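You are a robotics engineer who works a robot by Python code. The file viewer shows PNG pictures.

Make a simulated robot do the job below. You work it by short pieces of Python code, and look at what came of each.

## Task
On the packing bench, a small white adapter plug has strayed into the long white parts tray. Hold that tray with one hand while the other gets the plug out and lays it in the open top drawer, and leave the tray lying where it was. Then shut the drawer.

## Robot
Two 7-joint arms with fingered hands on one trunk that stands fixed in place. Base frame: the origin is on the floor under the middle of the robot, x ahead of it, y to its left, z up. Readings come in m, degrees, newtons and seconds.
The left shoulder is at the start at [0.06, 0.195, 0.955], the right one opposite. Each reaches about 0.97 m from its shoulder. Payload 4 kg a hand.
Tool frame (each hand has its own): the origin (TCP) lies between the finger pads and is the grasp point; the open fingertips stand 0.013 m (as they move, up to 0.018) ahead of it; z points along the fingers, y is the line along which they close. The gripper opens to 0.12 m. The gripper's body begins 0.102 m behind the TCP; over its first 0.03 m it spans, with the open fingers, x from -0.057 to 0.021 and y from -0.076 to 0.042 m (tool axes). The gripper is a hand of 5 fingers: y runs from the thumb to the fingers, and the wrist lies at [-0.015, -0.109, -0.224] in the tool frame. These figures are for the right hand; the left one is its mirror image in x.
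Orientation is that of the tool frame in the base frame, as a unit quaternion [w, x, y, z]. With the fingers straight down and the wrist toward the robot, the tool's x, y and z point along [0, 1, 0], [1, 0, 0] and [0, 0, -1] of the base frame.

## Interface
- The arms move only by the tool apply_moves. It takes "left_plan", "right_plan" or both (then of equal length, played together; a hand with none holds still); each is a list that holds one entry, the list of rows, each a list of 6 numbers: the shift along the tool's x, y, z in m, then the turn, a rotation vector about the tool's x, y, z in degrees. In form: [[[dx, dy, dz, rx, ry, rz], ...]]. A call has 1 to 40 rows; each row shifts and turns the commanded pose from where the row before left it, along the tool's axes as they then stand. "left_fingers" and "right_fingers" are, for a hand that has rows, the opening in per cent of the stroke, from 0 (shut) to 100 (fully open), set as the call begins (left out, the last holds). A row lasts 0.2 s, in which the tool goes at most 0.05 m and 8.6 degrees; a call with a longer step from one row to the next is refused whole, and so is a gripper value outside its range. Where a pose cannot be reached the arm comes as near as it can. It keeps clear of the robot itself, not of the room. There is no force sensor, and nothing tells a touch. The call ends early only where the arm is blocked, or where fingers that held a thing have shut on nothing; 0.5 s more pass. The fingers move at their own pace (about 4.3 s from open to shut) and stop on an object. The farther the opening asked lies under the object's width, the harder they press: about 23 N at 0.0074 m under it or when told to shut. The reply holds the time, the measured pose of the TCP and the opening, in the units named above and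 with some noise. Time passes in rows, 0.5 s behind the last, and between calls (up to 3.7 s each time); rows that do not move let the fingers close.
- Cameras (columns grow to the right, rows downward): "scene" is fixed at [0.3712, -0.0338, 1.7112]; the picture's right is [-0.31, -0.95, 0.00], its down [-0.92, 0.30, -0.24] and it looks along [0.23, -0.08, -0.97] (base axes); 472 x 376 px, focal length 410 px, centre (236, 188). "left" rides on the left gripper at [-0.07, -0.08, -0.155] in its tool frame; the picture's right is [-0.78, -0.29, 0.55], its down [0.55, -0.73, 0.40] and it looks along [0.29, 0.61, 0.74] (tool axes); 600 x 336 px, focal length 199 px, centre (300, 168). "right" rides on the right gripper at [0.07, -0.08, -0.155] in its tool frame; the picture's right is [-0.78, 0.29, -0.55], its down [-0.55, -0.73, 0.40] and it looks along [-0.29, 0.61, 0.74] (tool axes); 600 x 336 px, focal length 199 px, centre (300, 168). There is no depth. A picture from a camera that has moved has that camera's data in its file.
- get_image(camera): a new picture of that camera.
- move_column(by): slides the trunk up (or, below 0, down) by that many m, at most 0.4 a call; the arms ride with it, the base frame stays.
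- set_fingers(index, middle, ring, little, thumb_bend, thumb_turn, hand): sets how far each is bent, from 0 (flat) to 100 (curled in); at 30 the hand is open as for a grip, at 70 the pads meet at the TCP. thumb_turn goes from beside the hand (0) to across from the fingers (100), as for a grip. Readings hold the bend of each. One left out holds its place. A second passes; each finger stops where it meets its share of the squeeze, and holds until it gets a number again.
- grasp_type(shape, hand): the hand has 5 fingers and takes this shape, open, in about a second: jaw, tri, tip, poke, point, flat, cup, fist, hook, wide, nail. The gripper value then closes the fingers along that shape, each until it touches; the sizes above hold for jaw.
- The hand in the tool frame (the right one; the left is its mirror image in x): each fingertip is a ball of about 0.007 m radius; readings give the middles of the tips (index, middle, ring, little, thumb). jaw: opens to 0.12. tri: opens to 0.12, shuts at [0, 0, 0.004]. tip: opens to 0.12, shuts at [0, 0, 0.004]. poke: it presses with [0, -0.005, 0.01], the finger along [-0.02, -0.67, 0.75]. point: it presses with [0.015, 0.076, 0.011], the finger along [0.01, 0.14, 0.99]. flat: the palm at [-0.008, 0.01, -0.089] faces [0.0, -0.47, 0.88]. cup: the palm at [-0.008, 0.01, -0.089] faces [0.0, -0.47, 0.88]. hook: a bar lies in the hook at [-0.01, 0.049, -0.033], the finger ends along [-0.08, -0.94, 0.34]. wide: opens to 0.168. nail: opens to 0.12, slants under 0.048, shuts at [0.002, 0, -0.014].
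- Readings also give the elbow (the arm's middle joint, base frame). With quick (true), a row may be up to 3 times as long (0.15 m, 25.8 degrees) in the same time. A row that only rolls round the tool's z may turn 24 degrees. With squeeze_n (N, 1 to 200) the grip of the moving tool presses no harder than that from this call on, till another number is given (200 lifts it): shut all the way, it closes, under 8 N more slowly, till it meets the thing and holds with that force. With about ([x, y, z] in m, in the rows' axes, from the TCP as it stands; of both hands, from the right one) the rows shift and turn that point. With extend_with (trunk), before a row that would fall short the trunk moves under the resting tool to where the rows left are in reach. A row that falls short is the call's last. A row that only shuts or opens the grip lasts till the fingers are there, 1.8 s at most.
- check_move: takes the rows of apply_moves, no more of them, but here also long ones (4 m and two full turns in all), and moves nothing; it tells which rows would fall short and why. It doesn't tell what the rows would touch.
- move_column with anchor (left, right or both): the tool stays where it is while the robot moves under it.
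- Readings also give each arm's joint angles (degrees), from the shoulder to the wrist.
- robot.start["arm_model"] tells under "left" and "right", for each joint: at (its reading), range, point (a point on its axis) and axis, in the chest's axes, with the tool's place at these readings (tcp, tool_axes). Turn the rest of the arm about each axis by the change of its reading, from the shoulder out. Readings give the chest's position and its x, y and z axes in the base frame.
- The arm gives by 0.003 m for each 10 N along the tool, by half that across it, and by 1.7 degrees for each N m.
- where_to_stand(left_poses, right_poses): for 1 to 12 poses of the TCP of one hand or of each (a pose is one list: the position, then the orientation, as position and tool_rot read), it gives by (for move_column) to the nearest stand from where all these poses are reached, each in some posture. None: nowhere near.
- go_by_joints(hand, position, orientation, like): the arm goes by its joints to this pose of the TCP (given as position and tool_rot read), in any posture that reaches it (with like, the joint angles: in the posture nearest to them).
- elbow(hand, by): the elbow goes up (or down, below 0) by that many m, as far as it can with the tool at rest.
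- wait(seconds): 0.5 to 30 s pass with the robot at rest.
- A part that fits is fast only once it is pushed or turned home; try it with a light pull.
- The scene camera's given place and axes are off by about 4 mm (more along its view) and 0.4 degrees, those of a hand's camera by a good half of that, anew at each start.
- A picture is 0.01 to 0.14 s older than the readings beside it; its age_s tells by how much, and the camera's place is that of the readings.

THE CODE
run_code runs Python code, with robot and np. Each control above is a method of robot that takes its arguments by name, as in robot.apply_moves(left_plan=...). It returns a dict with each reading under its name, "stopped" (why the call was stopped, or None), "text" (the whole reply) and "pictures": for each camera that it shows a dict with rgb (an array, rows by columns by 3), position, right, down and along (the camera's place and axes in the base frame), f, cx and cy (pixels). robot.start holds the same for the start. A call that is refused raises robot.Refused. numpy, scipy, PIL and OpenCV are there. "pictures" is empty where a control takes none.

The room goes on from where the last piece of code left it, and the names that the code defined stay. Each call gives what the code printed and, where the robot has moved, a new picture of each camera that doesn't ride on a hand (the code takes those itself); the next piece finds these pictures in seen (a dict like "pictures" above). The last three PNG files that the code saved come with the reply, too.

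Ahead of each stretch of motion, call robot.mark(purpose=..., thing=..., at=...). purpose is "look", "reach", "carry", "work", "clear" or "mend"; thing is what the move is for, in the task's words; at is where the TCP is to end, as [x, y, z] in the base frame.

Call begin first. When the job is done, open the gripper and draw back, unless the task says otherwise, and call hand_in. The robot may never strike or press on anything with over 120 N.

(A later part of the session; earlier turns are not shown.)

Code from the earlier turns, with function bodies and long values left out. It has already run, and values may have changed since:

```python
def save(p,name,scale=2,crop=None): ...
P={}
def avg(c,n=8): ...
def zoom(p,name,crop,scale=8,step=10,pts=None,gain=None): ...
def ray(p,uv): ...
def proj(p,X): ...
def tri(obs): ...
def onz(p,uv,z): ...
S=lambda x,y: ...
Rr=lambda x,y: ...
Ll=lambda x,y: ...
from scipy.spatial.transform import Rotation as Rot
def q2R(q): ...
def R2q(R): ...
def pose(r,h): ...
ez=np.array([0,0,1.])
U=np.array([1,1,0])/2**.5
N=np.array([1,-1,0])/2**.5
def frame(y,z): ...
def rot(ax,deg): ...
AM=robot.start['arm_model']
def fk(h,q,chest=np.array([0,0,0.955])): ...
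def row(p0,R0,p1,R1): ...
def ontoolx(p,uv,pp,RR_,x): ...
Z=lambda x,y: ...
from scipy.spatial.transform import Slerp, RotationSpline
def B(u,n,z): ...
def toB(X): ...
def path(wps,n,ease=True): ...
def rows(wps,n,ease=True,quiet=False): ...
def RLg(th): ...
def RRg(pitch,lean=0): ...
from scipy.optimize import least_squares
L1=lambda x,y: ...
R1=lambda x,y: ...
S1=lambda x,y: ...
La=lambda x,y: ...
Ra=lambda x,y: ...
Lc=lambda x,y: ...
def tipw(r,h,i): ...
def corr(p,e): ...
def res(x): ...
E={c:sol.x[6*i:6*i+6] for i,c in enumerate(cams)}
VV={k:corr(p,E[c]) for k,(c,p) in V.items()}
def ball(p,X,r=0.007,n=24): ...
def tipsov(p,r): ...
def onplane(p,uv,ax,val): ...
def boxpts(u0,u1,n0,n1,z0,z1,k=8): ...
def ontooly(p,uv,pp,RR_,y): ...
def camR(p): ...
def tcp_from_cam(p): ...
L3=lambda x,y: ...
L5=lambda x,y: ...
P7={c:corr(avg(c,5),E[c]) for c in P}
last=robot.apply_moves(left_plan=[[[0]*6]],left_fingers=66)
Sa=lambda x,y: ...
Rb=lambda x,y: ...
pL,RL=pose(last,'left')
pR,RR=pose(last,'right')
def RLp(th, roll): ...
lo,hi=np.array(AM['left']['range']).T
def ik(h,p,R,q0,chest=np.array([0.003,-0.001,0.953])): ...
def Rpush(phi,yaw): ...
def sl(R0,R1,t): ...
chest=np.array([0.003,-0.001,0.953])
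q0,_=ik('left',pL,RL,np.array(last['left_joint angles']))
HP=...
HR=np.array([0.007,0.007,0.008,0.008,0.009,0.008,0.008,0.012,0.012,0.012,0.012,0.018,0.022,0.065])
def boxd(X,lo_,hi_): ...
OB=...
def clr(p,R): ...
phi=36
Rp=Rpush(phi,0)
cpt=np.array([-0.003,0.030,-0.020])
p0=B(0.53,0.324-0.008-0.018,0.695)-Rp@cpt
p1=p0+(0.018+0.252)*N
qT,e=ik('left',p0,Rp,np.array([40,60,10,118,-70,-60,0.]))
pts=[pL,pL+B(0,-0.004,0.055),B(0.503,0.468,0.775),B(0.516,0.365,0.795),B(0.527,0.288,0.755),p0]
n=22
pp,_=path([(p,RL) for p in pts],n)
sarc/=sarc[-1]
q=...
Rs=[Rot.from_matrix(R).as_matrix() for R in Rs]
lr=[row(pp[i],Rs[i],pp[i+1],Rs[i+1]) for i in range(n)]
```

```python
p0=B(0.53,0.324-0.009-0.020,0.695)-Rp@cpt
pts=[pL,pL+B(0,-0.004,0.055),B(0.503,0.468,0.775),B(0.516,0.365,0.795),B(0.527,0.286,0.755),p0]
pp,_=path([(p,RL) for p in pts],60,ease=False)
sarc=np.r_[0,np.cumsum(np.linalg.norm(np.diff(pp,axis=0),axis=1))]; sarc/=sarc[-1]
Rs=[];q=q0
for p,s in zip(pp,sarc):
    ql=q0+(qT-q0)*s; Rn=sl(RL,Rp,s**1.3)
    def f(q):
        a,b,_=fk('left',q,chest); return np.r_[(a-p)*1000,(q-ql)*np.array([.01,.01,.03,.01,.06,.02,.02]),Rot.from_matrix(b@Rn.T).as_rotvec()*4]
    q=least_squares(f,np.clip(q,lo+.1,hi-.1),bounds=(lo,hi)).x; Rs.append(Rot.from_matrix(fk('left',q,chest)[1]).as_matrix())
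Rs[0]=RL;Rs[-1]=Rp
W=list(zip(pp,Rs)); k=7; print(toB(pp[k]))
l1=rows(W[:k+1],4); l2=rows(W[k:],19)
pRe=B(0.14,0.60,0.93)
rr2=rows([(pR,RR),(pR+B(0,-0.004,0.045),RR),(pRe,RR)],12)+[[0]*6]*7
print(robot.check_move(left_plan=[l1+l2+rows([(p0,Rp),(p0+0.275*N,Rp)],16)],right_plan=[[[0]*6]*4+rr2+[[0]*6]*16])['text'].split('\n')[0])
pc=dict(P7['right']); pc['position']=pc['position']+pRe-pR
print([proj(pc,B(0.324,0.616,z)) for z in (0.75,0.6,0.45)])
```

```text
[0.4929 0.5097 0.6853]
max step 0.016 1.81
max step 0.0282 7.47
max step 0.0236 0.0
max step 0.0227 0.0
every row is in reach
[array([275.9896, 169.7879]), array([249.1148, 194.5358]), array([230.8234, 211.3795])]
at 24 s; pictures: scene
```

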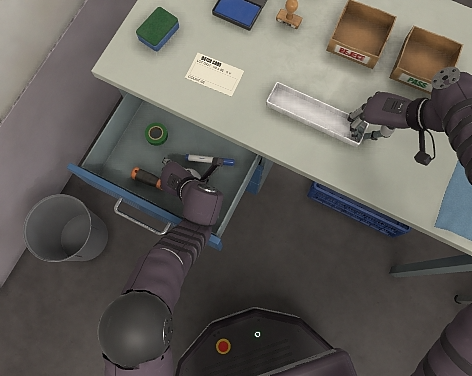

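```python
robot.mark(purpose="clear",thing="long white parts tray",at=[float(v) for v in pRe])
last=robot.apply_moves(left_plan=[l1],right_plan=[[[0]*6]*4],right_fingers=22)
print(last['stopped'],last['right_gripper_width'],toB(pose(last,'left')[0]))
if last['stopped'] is None and last['right_gripper_width']>0.018:
    robot.mark(purpose="reach",thing="top drawer's handle",at=[float(v) for v in p0])
    last=robot.apply_moves(left_plan=[l2],right_plan=[rr2],left_fingers=0,right_fingers=100)
print(last['text']); print(toB(pose(last,'left')[0]),toB(p0))
P9={c:corr(avg(c,4),E[c]) for c in P}; r9=last
save(P9['left'],'a.png',2.5); save(P9['right'],'b.png',2.5); save(P9['scene'],'c.png',2.5)
```

```text
None 0.027 [0.4925 0.5102 0.6864]
time: 30.4
left_position: [0.5779, 0.1777, 0.6624]
left_tool_rot: [0.286, 0.879, 0.364, 0.117]
left_gripper_width: 0.0001
left_shape: tip
left_bend: [71.0, 97.0, 99.0, 99.0, 69.0, 100.0]
left_fingertips: [[-0.0003, 0.0033, 0.0056], [0.0084, -0.0077, -0.0627], [0.0237, -0.0093, -0.0713], [0.0379, -0.0086, -0.0793], [-0.0004, -0.007, 0.004]]
left_joint angles: [11.4, 46.6, -14.6, 126.9, -65.4, -65.6, -3.5]
left_elbow: [0.3376, 0.3294, 1.1358]
right_position: [0.5233, -0.3253, 0.931]
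right_tool_rot: [0.016, 0.382, 0.923, 0.039]
right_gripper_width: 0.1183
right_shape: tri
right_bend: [30.0, 30.0, 95.0, 96.0, 28.0, 97.0]
right_fingertips: [[0.0082, 0.0662, 0.0056], [-0.0081, 0.0667, 0.005], [-0.0244, -0.0103, -0.0657], [-0.0375, -0.0111, -0.0729], [0.0002, -0.0666, 0.0012]]
right_joint angles: [13.2, 4.4, -0.2, 102.7, 22.6, 49.3, -74.9]
right_elbow: [0.1218, -0.3255, 1.2775]
left joints allow a turn about the tool's z of: [250.0, -360.0]
right joints allow a turn about the tool's z of: [30.0, -140.0]
trunk travel left (down, up): [-0.377, 0.213]
chest position: [0.0009, 0.0, 0.9544]
chest axes: [[1.0, 0.0, -0.0018], [0.0, 1.0, 0.0002], [0.0018, -0.0002, 1.0]]
[0.5343 0.283  0.6624] [0.533  0.2825 0.6612]
at 30 s; pictures: scene, a.png, b.png, c.png
```

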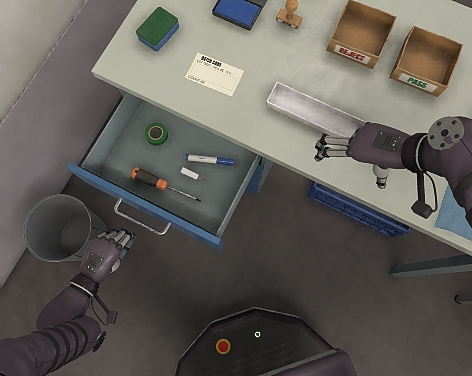

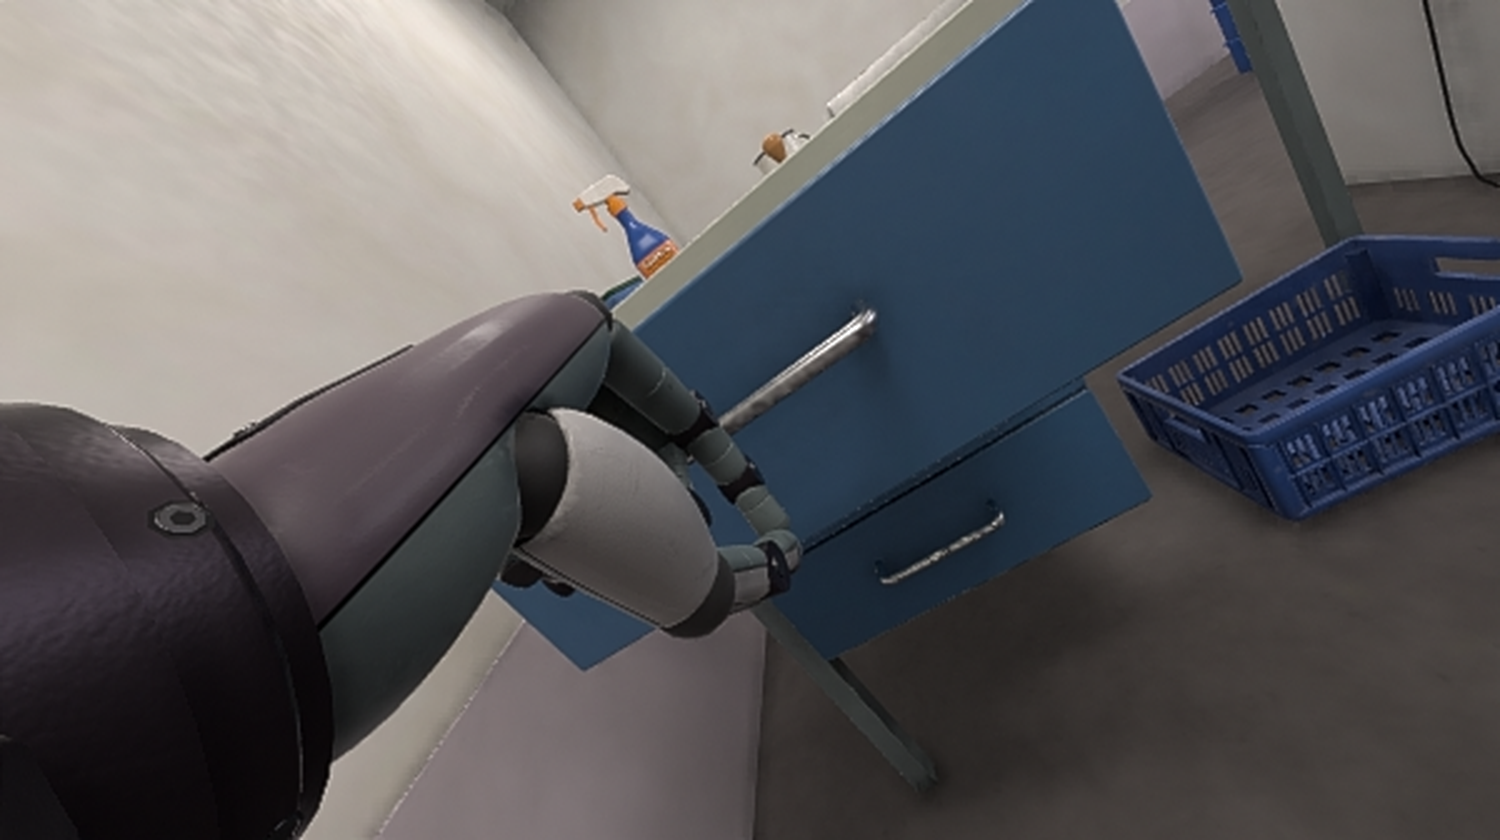

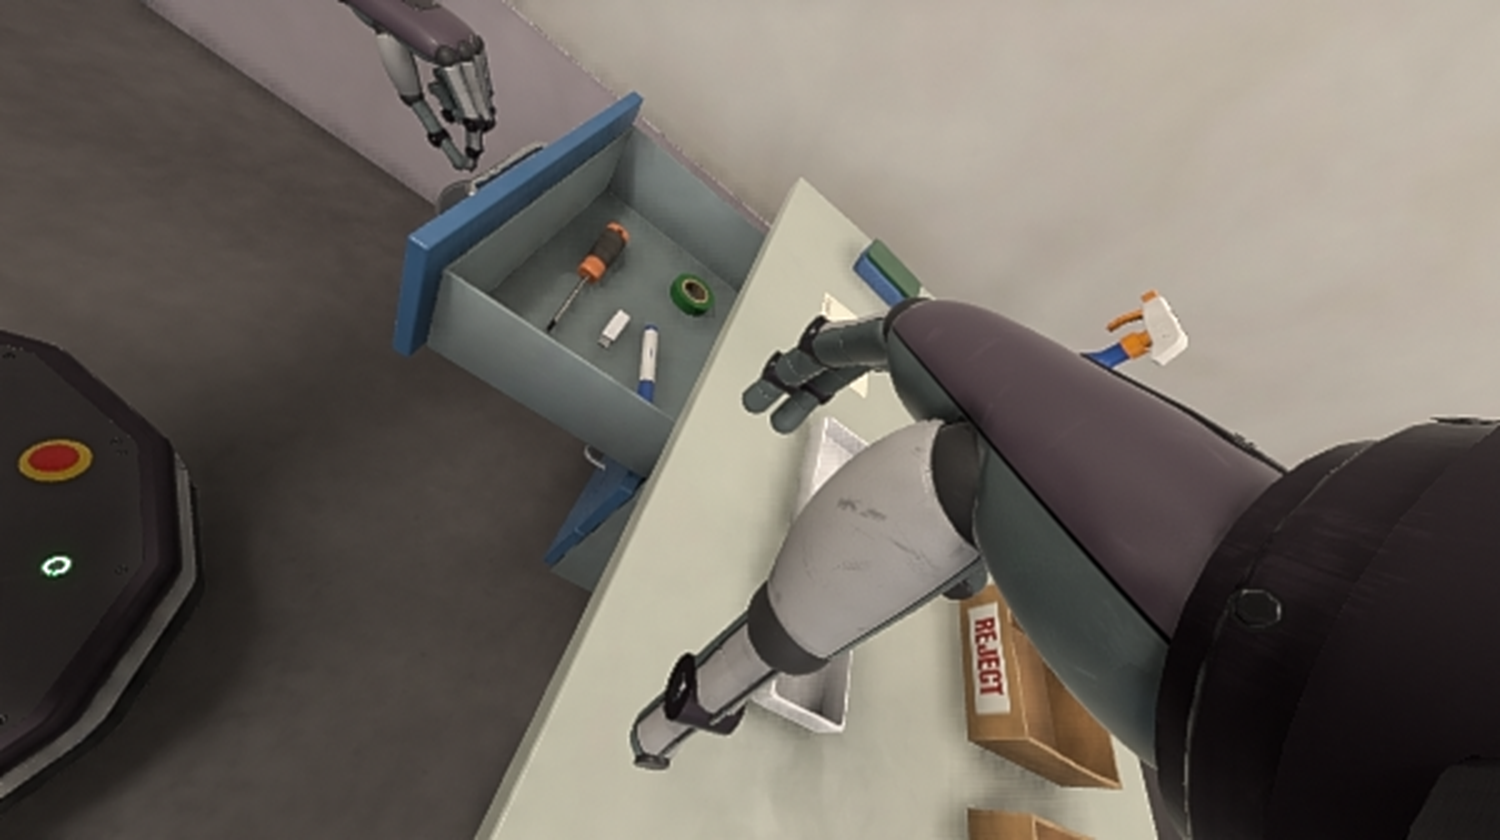

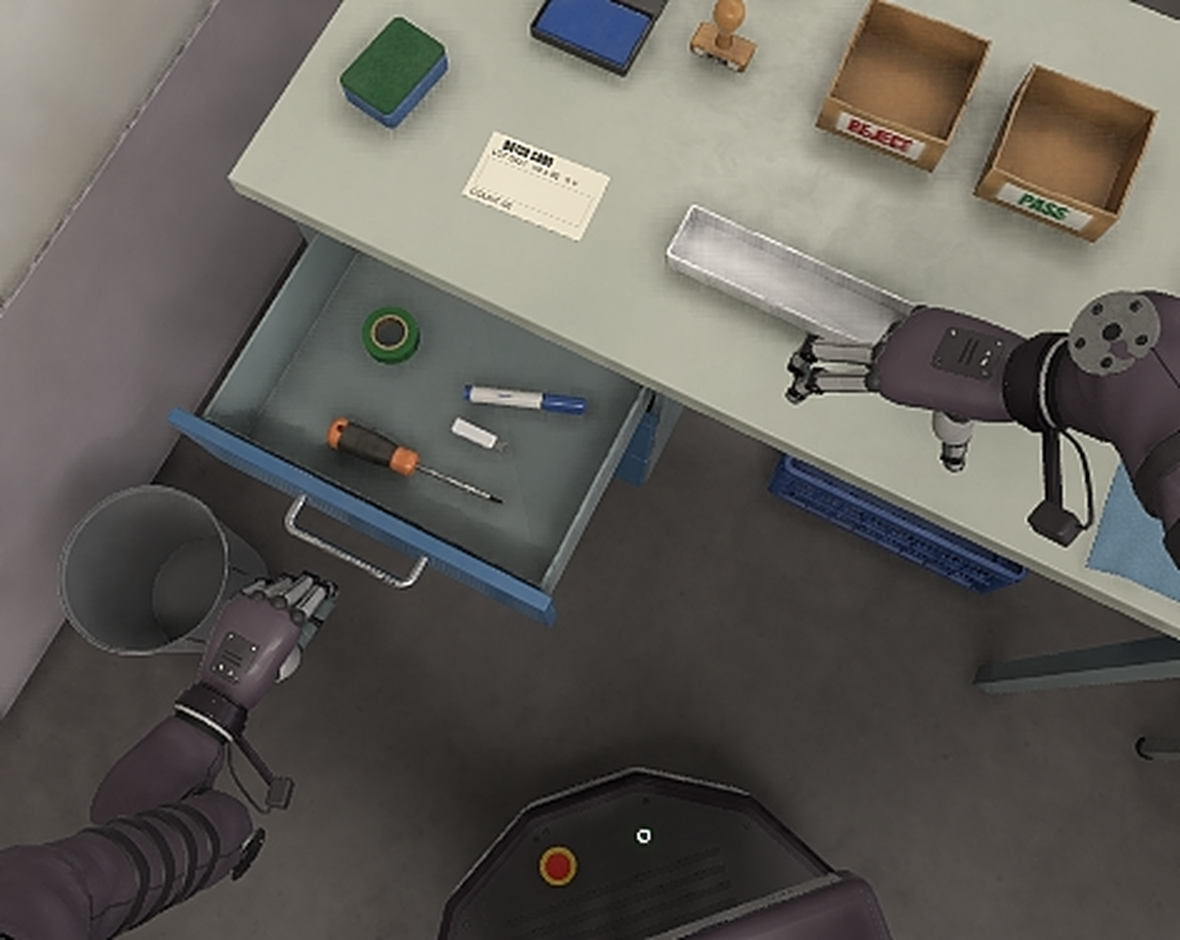

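```python
bar=onplane(P9['left'],np.array([790,379])/2.5,N,0.3294); print('bar',bar)
X,e=tri([(P9['left'],np.array([1151,495])/2.5),Sa(335,890),Rb(288,900)]); print('lower front',toB(X),e)
pL,RL=pose(last,'left')
p1=pL+0.275*N
lr=rows([(pL,RL),(p1,RL)],22)
t=robot.check_move(left_plan=[lr])['text'].split('\n')[0]; print(t)
if abs(bar[2]-0.695)<0.008 and t.startswith('every') and abs(toB(X)[1]-0.616)<0.005:
    robot.mark(purpose="work",thing="top drawer",at=[float(v) for v in p1])
    last=robot.apply_moves(left_plan=[lr])
    print(last['text']); print(toB(pose(last,'left')[0]),toB(p1))
    P10={c:corr(avg(c,4),E[c]) for c in P}; r10=last
    save(P10['left'],'a.png',2.5); zoom(P10['right'],'b.png',(200,90,330,250),7,10,gain=(0,200)); save(P10['scene'],'c.png',2.5)
```

```text
bar [0.5009 0.3294 0.6943]
lower front [0.3225 0.6136 0.2991] [[1.5, -0.1], [0.1, -0.3], [-0.1, -0.7]]
max step 0.0165 0.0
every row is in reach
time: 35.5
left_position: [0.7714, -0.0152, 0.662]
left_tool_rot: [0.286, 0.879, 0.363, 0.117]
left_gripper_width: 0.0011
left_shape: tip
left_bend: [71.0, 97.0, 99.0, 99.0, 67.0, 100.0]
left_fingertips: [[0.0002, 0.0022, 0.0038], [0.0084, -0.0077, -0.0627], [0.0237, -0.0093, -0.0713], [0.0379, -0.0086, -0.0793], [0.0003, -0.0095, 0.0032]]
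left_joint angles: [-4.1, 66.6, -2.4, 89.0, -49.7, -42.9, 6.9]
left_elbow: [0.3961, 0.209, 1.0642]
right_position: [0.5229, -0.3257, 0.9288]
right_tool_rot: [0.018, 0.383, 0.923, 0.04]
right_gripper_width: 0.1183
right_shape: tri
right_bend: [30.0, 30.0, 95.0, 96.0, 28.0, 97.0]
right_fingertips: [[0.0082, 0.0662, 0.0056], [-0.0081, 0.0667, 0.005], [-0.0244, -0.0103, -0.0657], [-0.0375, -0.0111, -0.0729], [0.0002, -0.0666, 0.0012]]
right_joint angles: [13.2, 4.3, -0.2, 102.7, 22.6, 49.4, -74.9]
right_elbow: [0.1217, -0.3279, 1.2785]
left joints allow a turn about the tool's z of: [100.0, -80.0]
trunk travel left (down, up): [-0.377, 0.213]
chest position: [0.0012, -0.0003, 0.9541]
chest axes: [[1.0, 0.0001, -0.0021], [-0.0001, 1.0, 0.0005], [0.0021, -0.0005, 1.0]]
[0.5347 0.5562 0.662 ] [0.5343 0.558  0.6624]
at 35 s; pictures: scene, a.png, b.png, c.png
```

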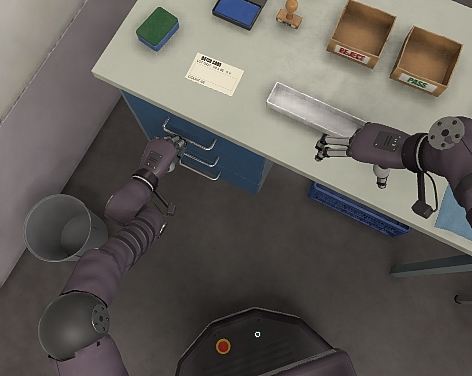

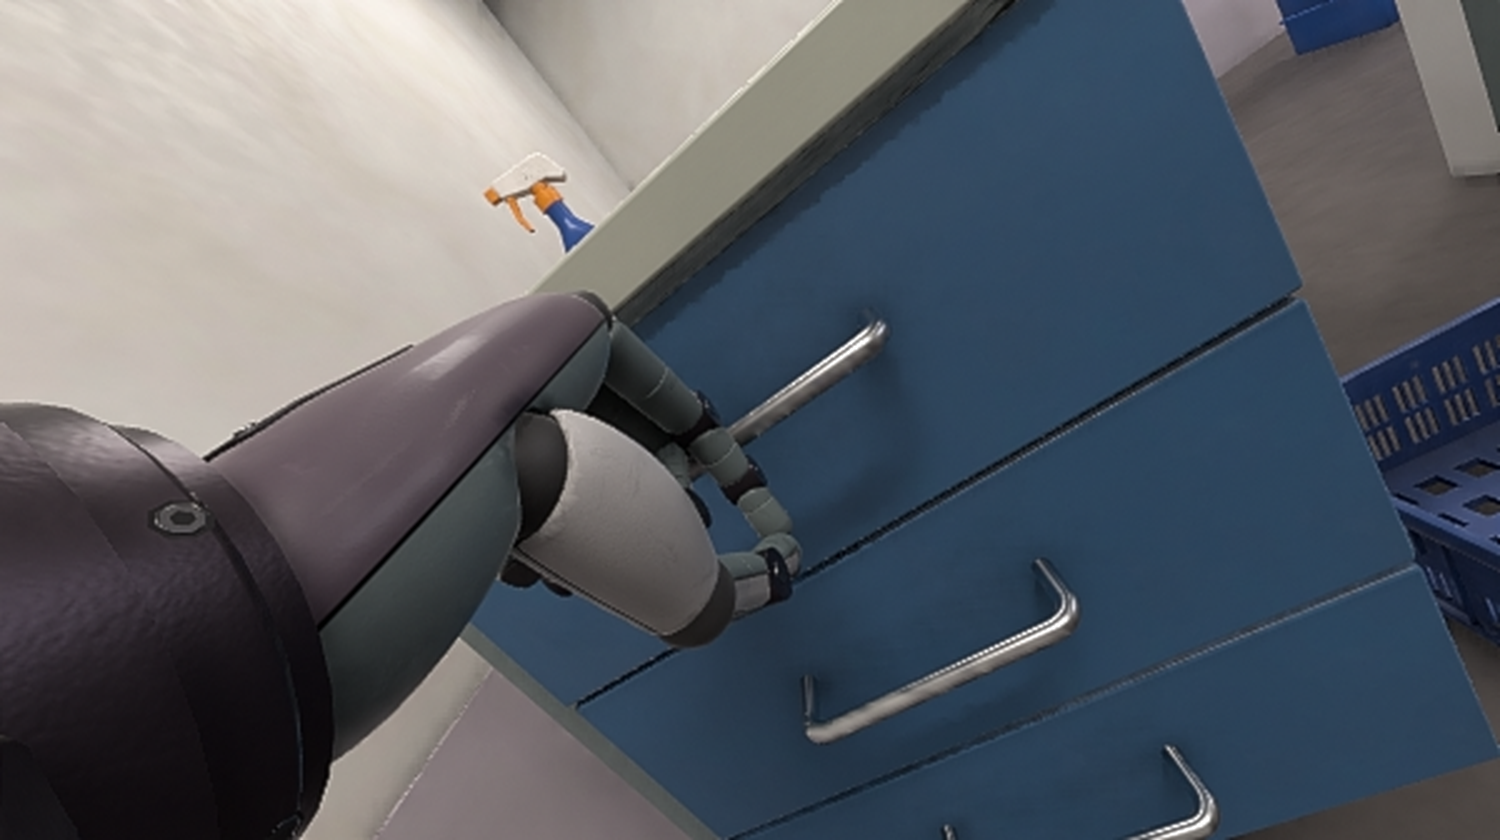

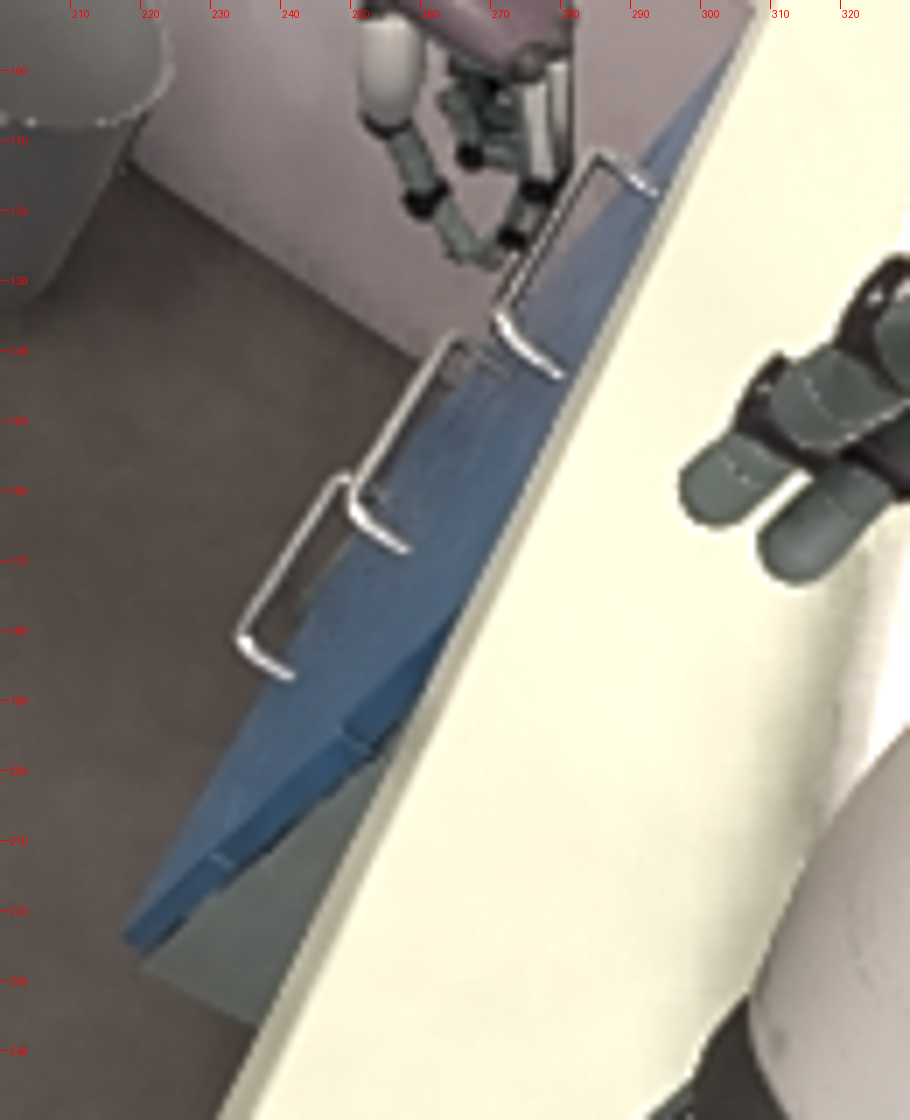

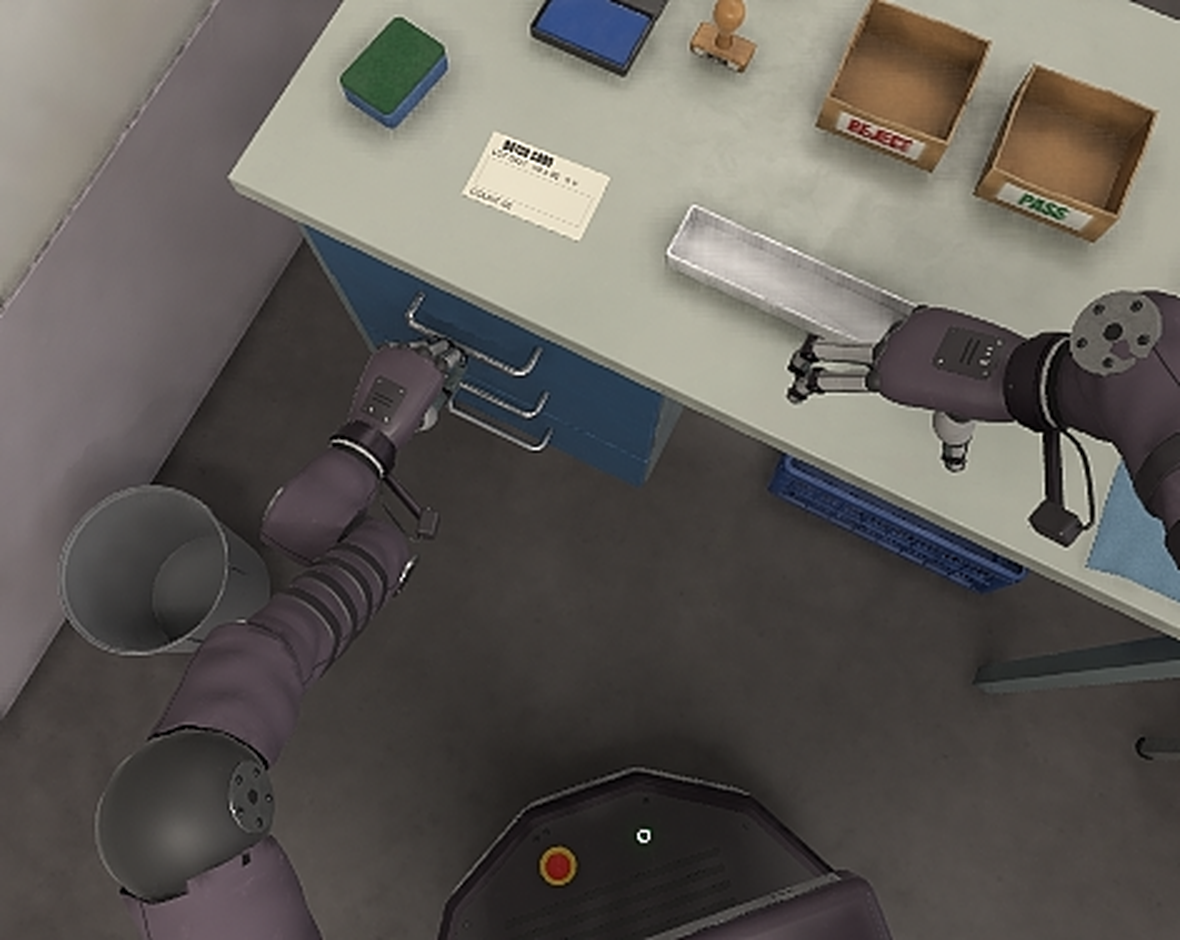

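```python
def edge_n(p,zs,u=0.3235):
    a=np.asarray(p['rgb']).astype(float); out=[]
    for z in zs:
        c,v=proj(p,B(u,0.614,z)); v=int(v); c=int(c)
        if not(0<=v<336 and 7<c<592): continue
        s=a[v,c-6:c+7,0]; lo_,hi_=s[:3].mean(),s[-3:].mean()
        if hi_-lo_<12: continue
        x=c-6+np.clip((hi_-s)/(hi_-lo_),0,1).sum()
        out.append(onplane(p,(x,v+0.5),U,u)[1:])
    return np.array(out)
print(edge_n(P10['left'],np.arange(0.67,0.53,-0.008)))
zoom(P10['left'],'a.png',(480,70,560,165),10,10,gain=(0,150))
```

```text
[[0.6115 0.6692]
 [0.6113 0.6612]
 [0.6113 0.6541]
 [0.6112 0.6458]
 [0.6114 0.6373]
 [0.6113 0.6298]
 [0.6112 0.6221]
 [0.6113 0.6142]
 [0.6117 0.6061]
 [0.6166 0.5971]
 [0.6138 0.5903]
 [0.6137 0.5817]
 [0.6138 0.5741]
 [0.614  0.5664]
 [0.6138 0.5586]]
at 35 s; pictures: a.png
```

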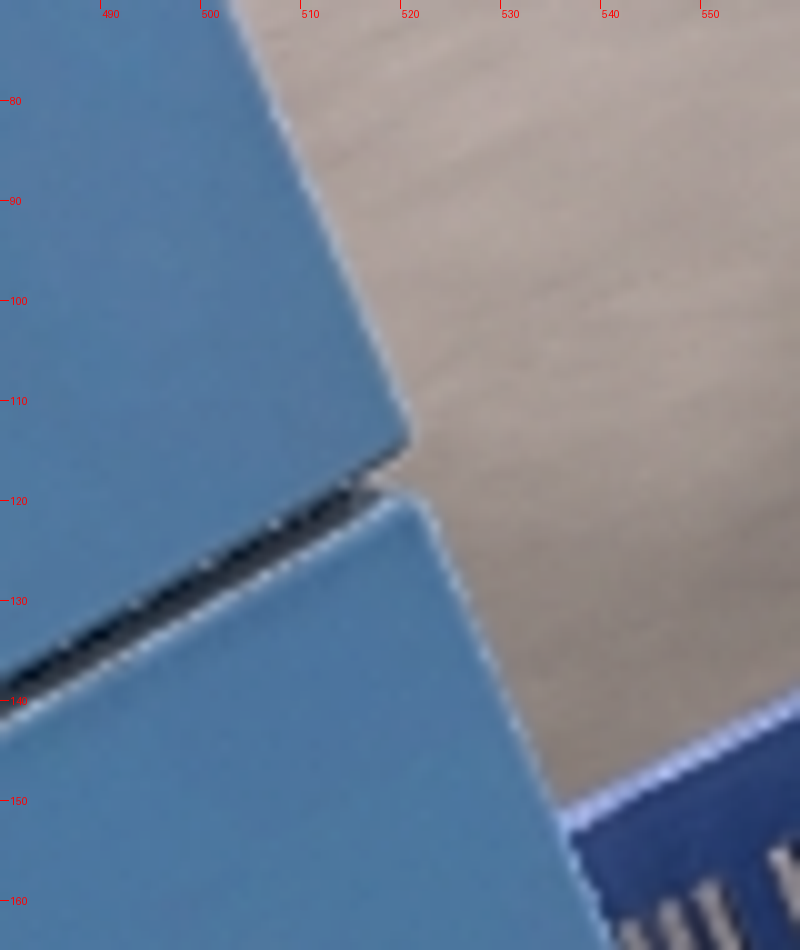

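```python
pL,RL=pose(last,'left')
robot.mark(purpose="work",thing="top drawer",at=[float(v) for v in pL+0.005*N])
last=robot.apply_moves(left_plan=[rows([(pL,RL),(pL+0.005*N,RL)],2)])
print(last['stopped'],toB(pose(last,'left')[0]),last['left_fingertips'])
Pb=corr(avg('left',4),E['left'])
print(edge_n(Pb,np.arange(0.65,0.55,-0.008)))
```

```text
max step 0.0025 0.0
None [0.5341 0.5601 0.6613] [[-0.0019, 0.0009, 0.0052], [0.0084, -0.0077, -0.0627], [0.0237, -0.0093, -0.0713], [0.0379, -0.0086, -0.0793], [0.0003, -0.0095, 0.0032]]
[[0.6128 0.6502]
 [0.6127 0.6418]
 [0.6128 0.6343]
 [0.6126 0.6256]
 [0.6128 0.6178]
 [0.6127 0.6098]
 [0.6173 0.601 ]
 [0.6129 0.5946]
 [0.6131 0.5861]
 [0.6129 0.5788]
 [0.6129 0.57  ]
 [0.6123 0.5625]]
at 36 s; pictures: scene
```

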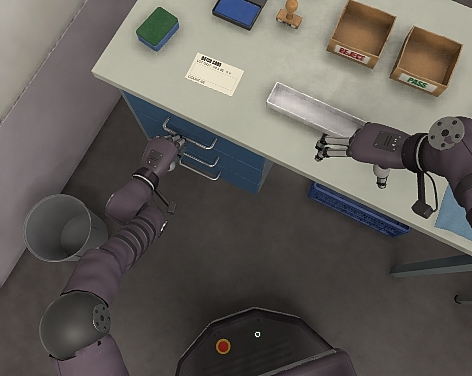

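```python
pL,RL=pose(last,'left'); pE=pL+B(0,-0.17,0.05)
robot.mark(purpose="clear",thing="top drawer",at=[float(v) for v in pE])
last=robot.apply_moves(left_plan=[rows([(pL,RL),(pL+B(0,-0.05,0.005),RL),(pE,RL)],12)],left_fingers=100)
print(last['text'])
P11={c:corr(avg(c,4),E[c]) for c in P}
print(edge_n(P11['left'],np.arange(0.68,0.50,-0.015)))
save(P11['left'],'a.png',2); save(P11['scene'],'c.png',2.5)
zoom(P11['scene'],'b.png',(255,70,385,160),8,10,pts=[(267.5,101.3),(277.8,82.2),(368.5,123.5)])
```

```text
max step 0.0195 0.0
time: 39.2
left_position: [0.6538, 0.0992, 0.7133]
left_tool_rot: [0.285, 0.879, 0.364, 0.118]
left_gripper_width: 0.114
left_shape: tip
left_bend: [30.0, 93.0, 95.0, 96.0, 14.0, 97.0]
left_fingertips: [[-0.0001, 0.0676, 0.0054], [0.0086, -0.0069, -0.0556], [0.0241, -0.0106, -0.0665], [0.0366, -0.0104, -0.0729], [0.0, -0.0675, 0.0013]]
left_joint angles: [2.1, 45.5, -8.3, 119.4, -55.9, -54.5, 2.4]
left_elbow: [0.3339, 0.286, 1.1557]
right_position: [0.5233, -0.3268, 0.9285]
right_tool_rot: [0.017, 0.384, 0.923, 0.039]
right_gripper_width: 0.1183
right_shape: tri
right_bend: [30.0, 30.0, 95.0, 96.0, 28.0, 97.0]
right_fingertips: [[0.0082, 0.0662, 0.0056], [-0.0081, 0.0667, 0.005], [-0.0244, -0.0103, -0.0657], [-0.0375, -0.0111, -0.0729], [0.0002, -0.0666, 0.0012]]
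right_joint angles: [13.2, 4.4, -0.2, 102.7, 22.7, 49.3, -75.0]
right_elbow: [0.1203, -0.3257, 1.2745]
left joints allow a turn about the tool's z of: [270.0, -360.0]
trunk travel left (down, up): [-0.377, 0.213]
chest position: [0.001, -0.0001, 0.9545]
chest axes: [[1.0, 0.0, -0.0019], [0.0, 1.0, 0.0004], [0.0019, -0.0004, 1.0]]
[[0.6123 0.6801]
 [0.6119 0.6657]
 [0.6126 0.651 ]
 [0.6126 0.636 ]
 [0.6122 0.6208]
 [0.6129 0.605 ]
 [0.6131 0.5913]
 [0.6139 0.5748]
 [0.6134 0.5607]
 [0.6135 0.5462]
 [0.6131 0.5315]
 [0.614  0.5161]]
at 45 s; pictures: scene, a.png, c.png, b.png
```

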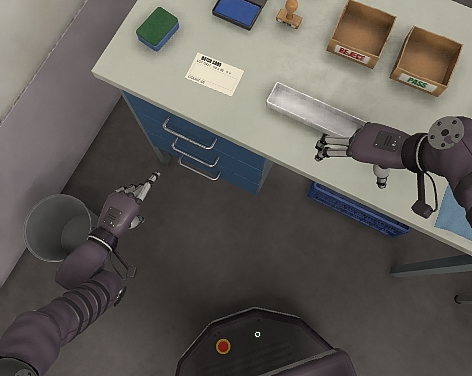

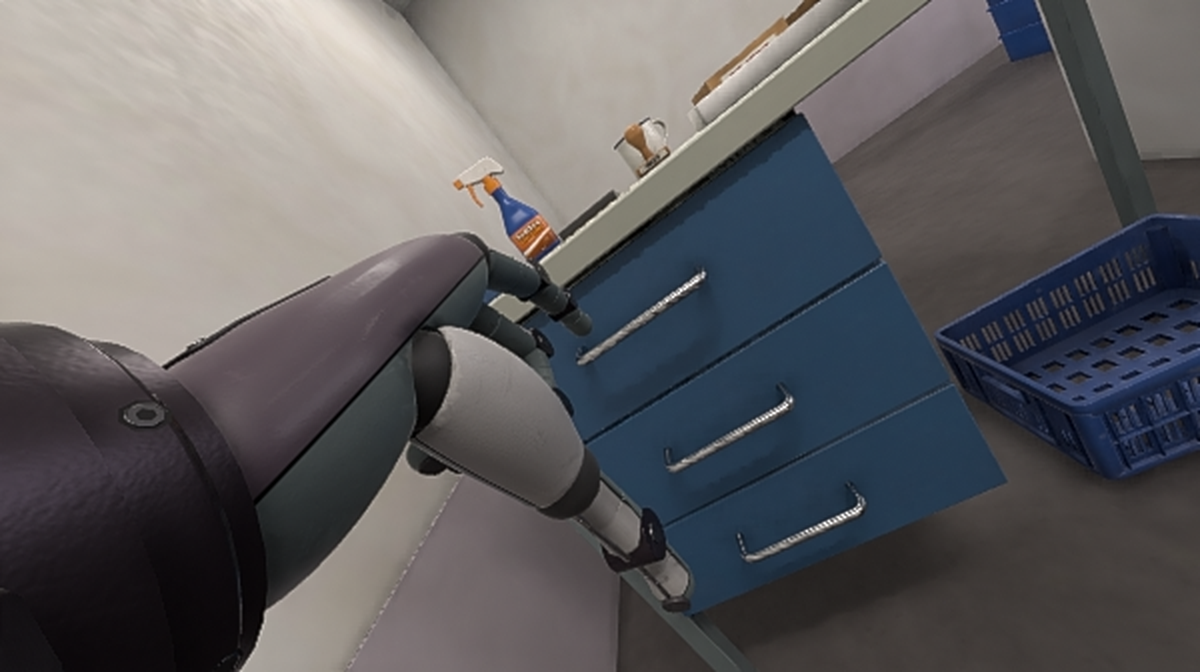

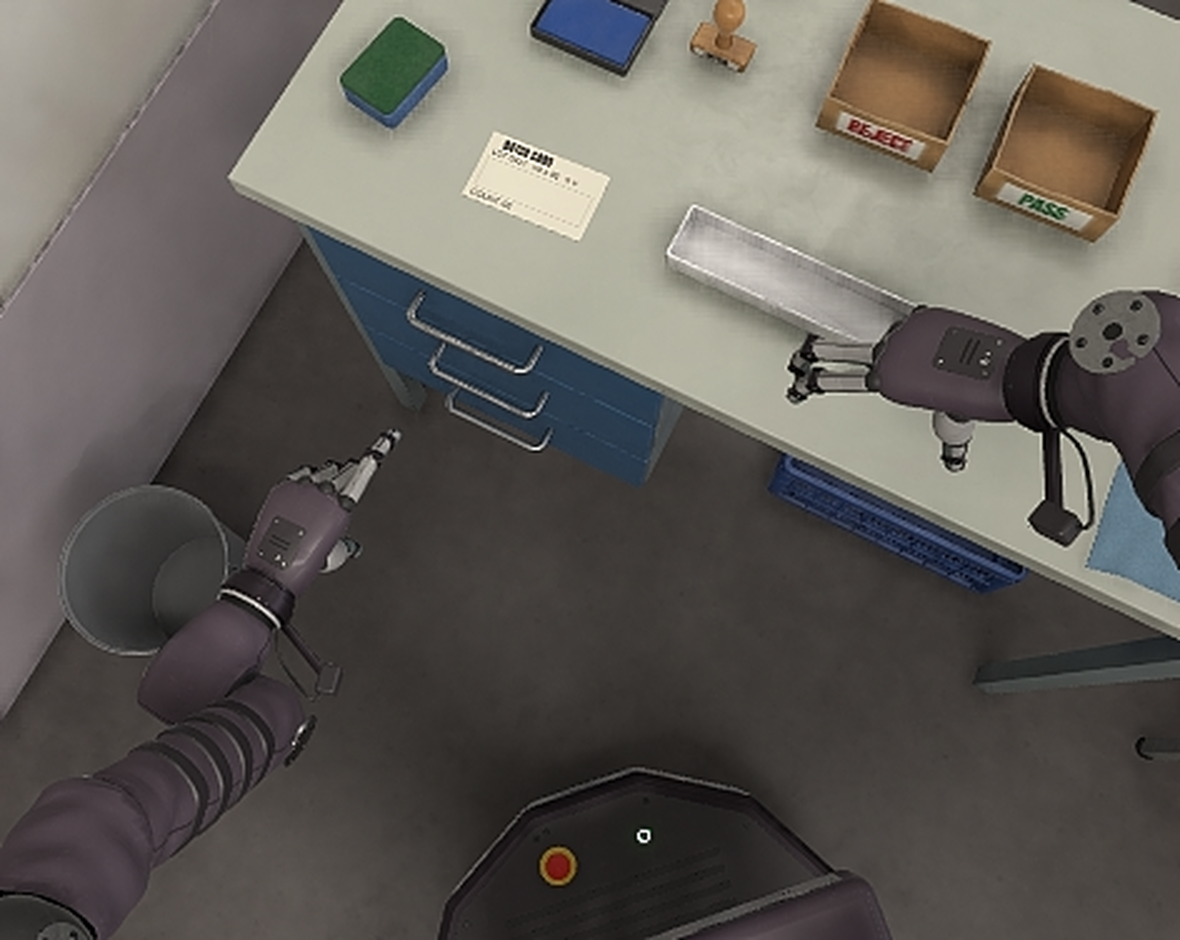

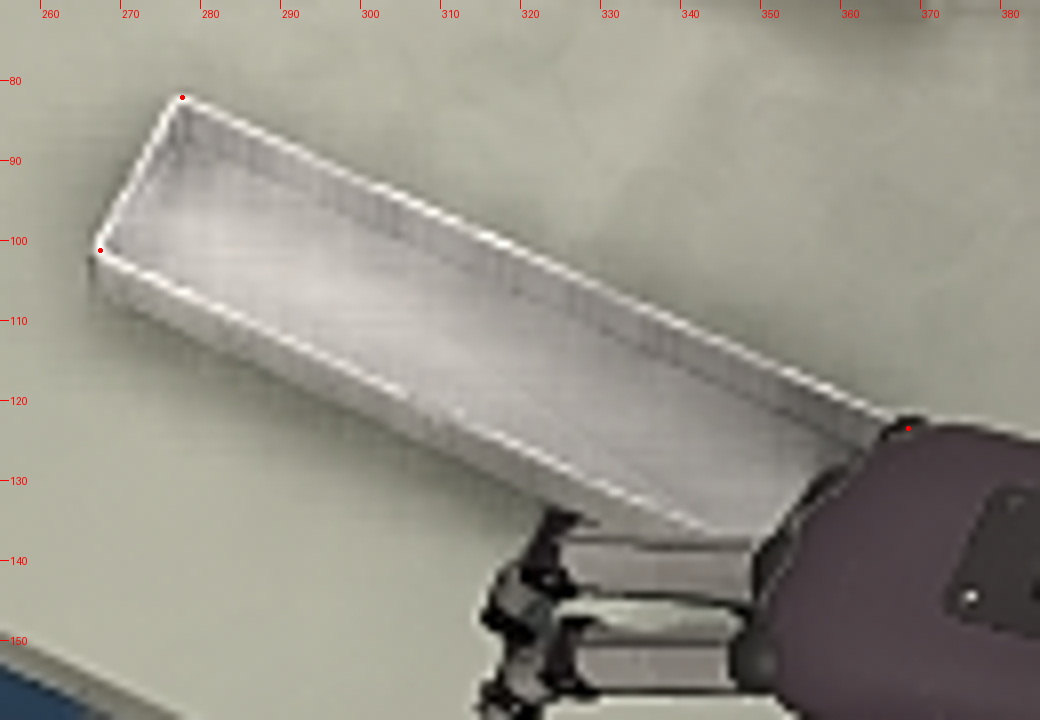

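Request:
hand_in()

```text
Handed in.
```

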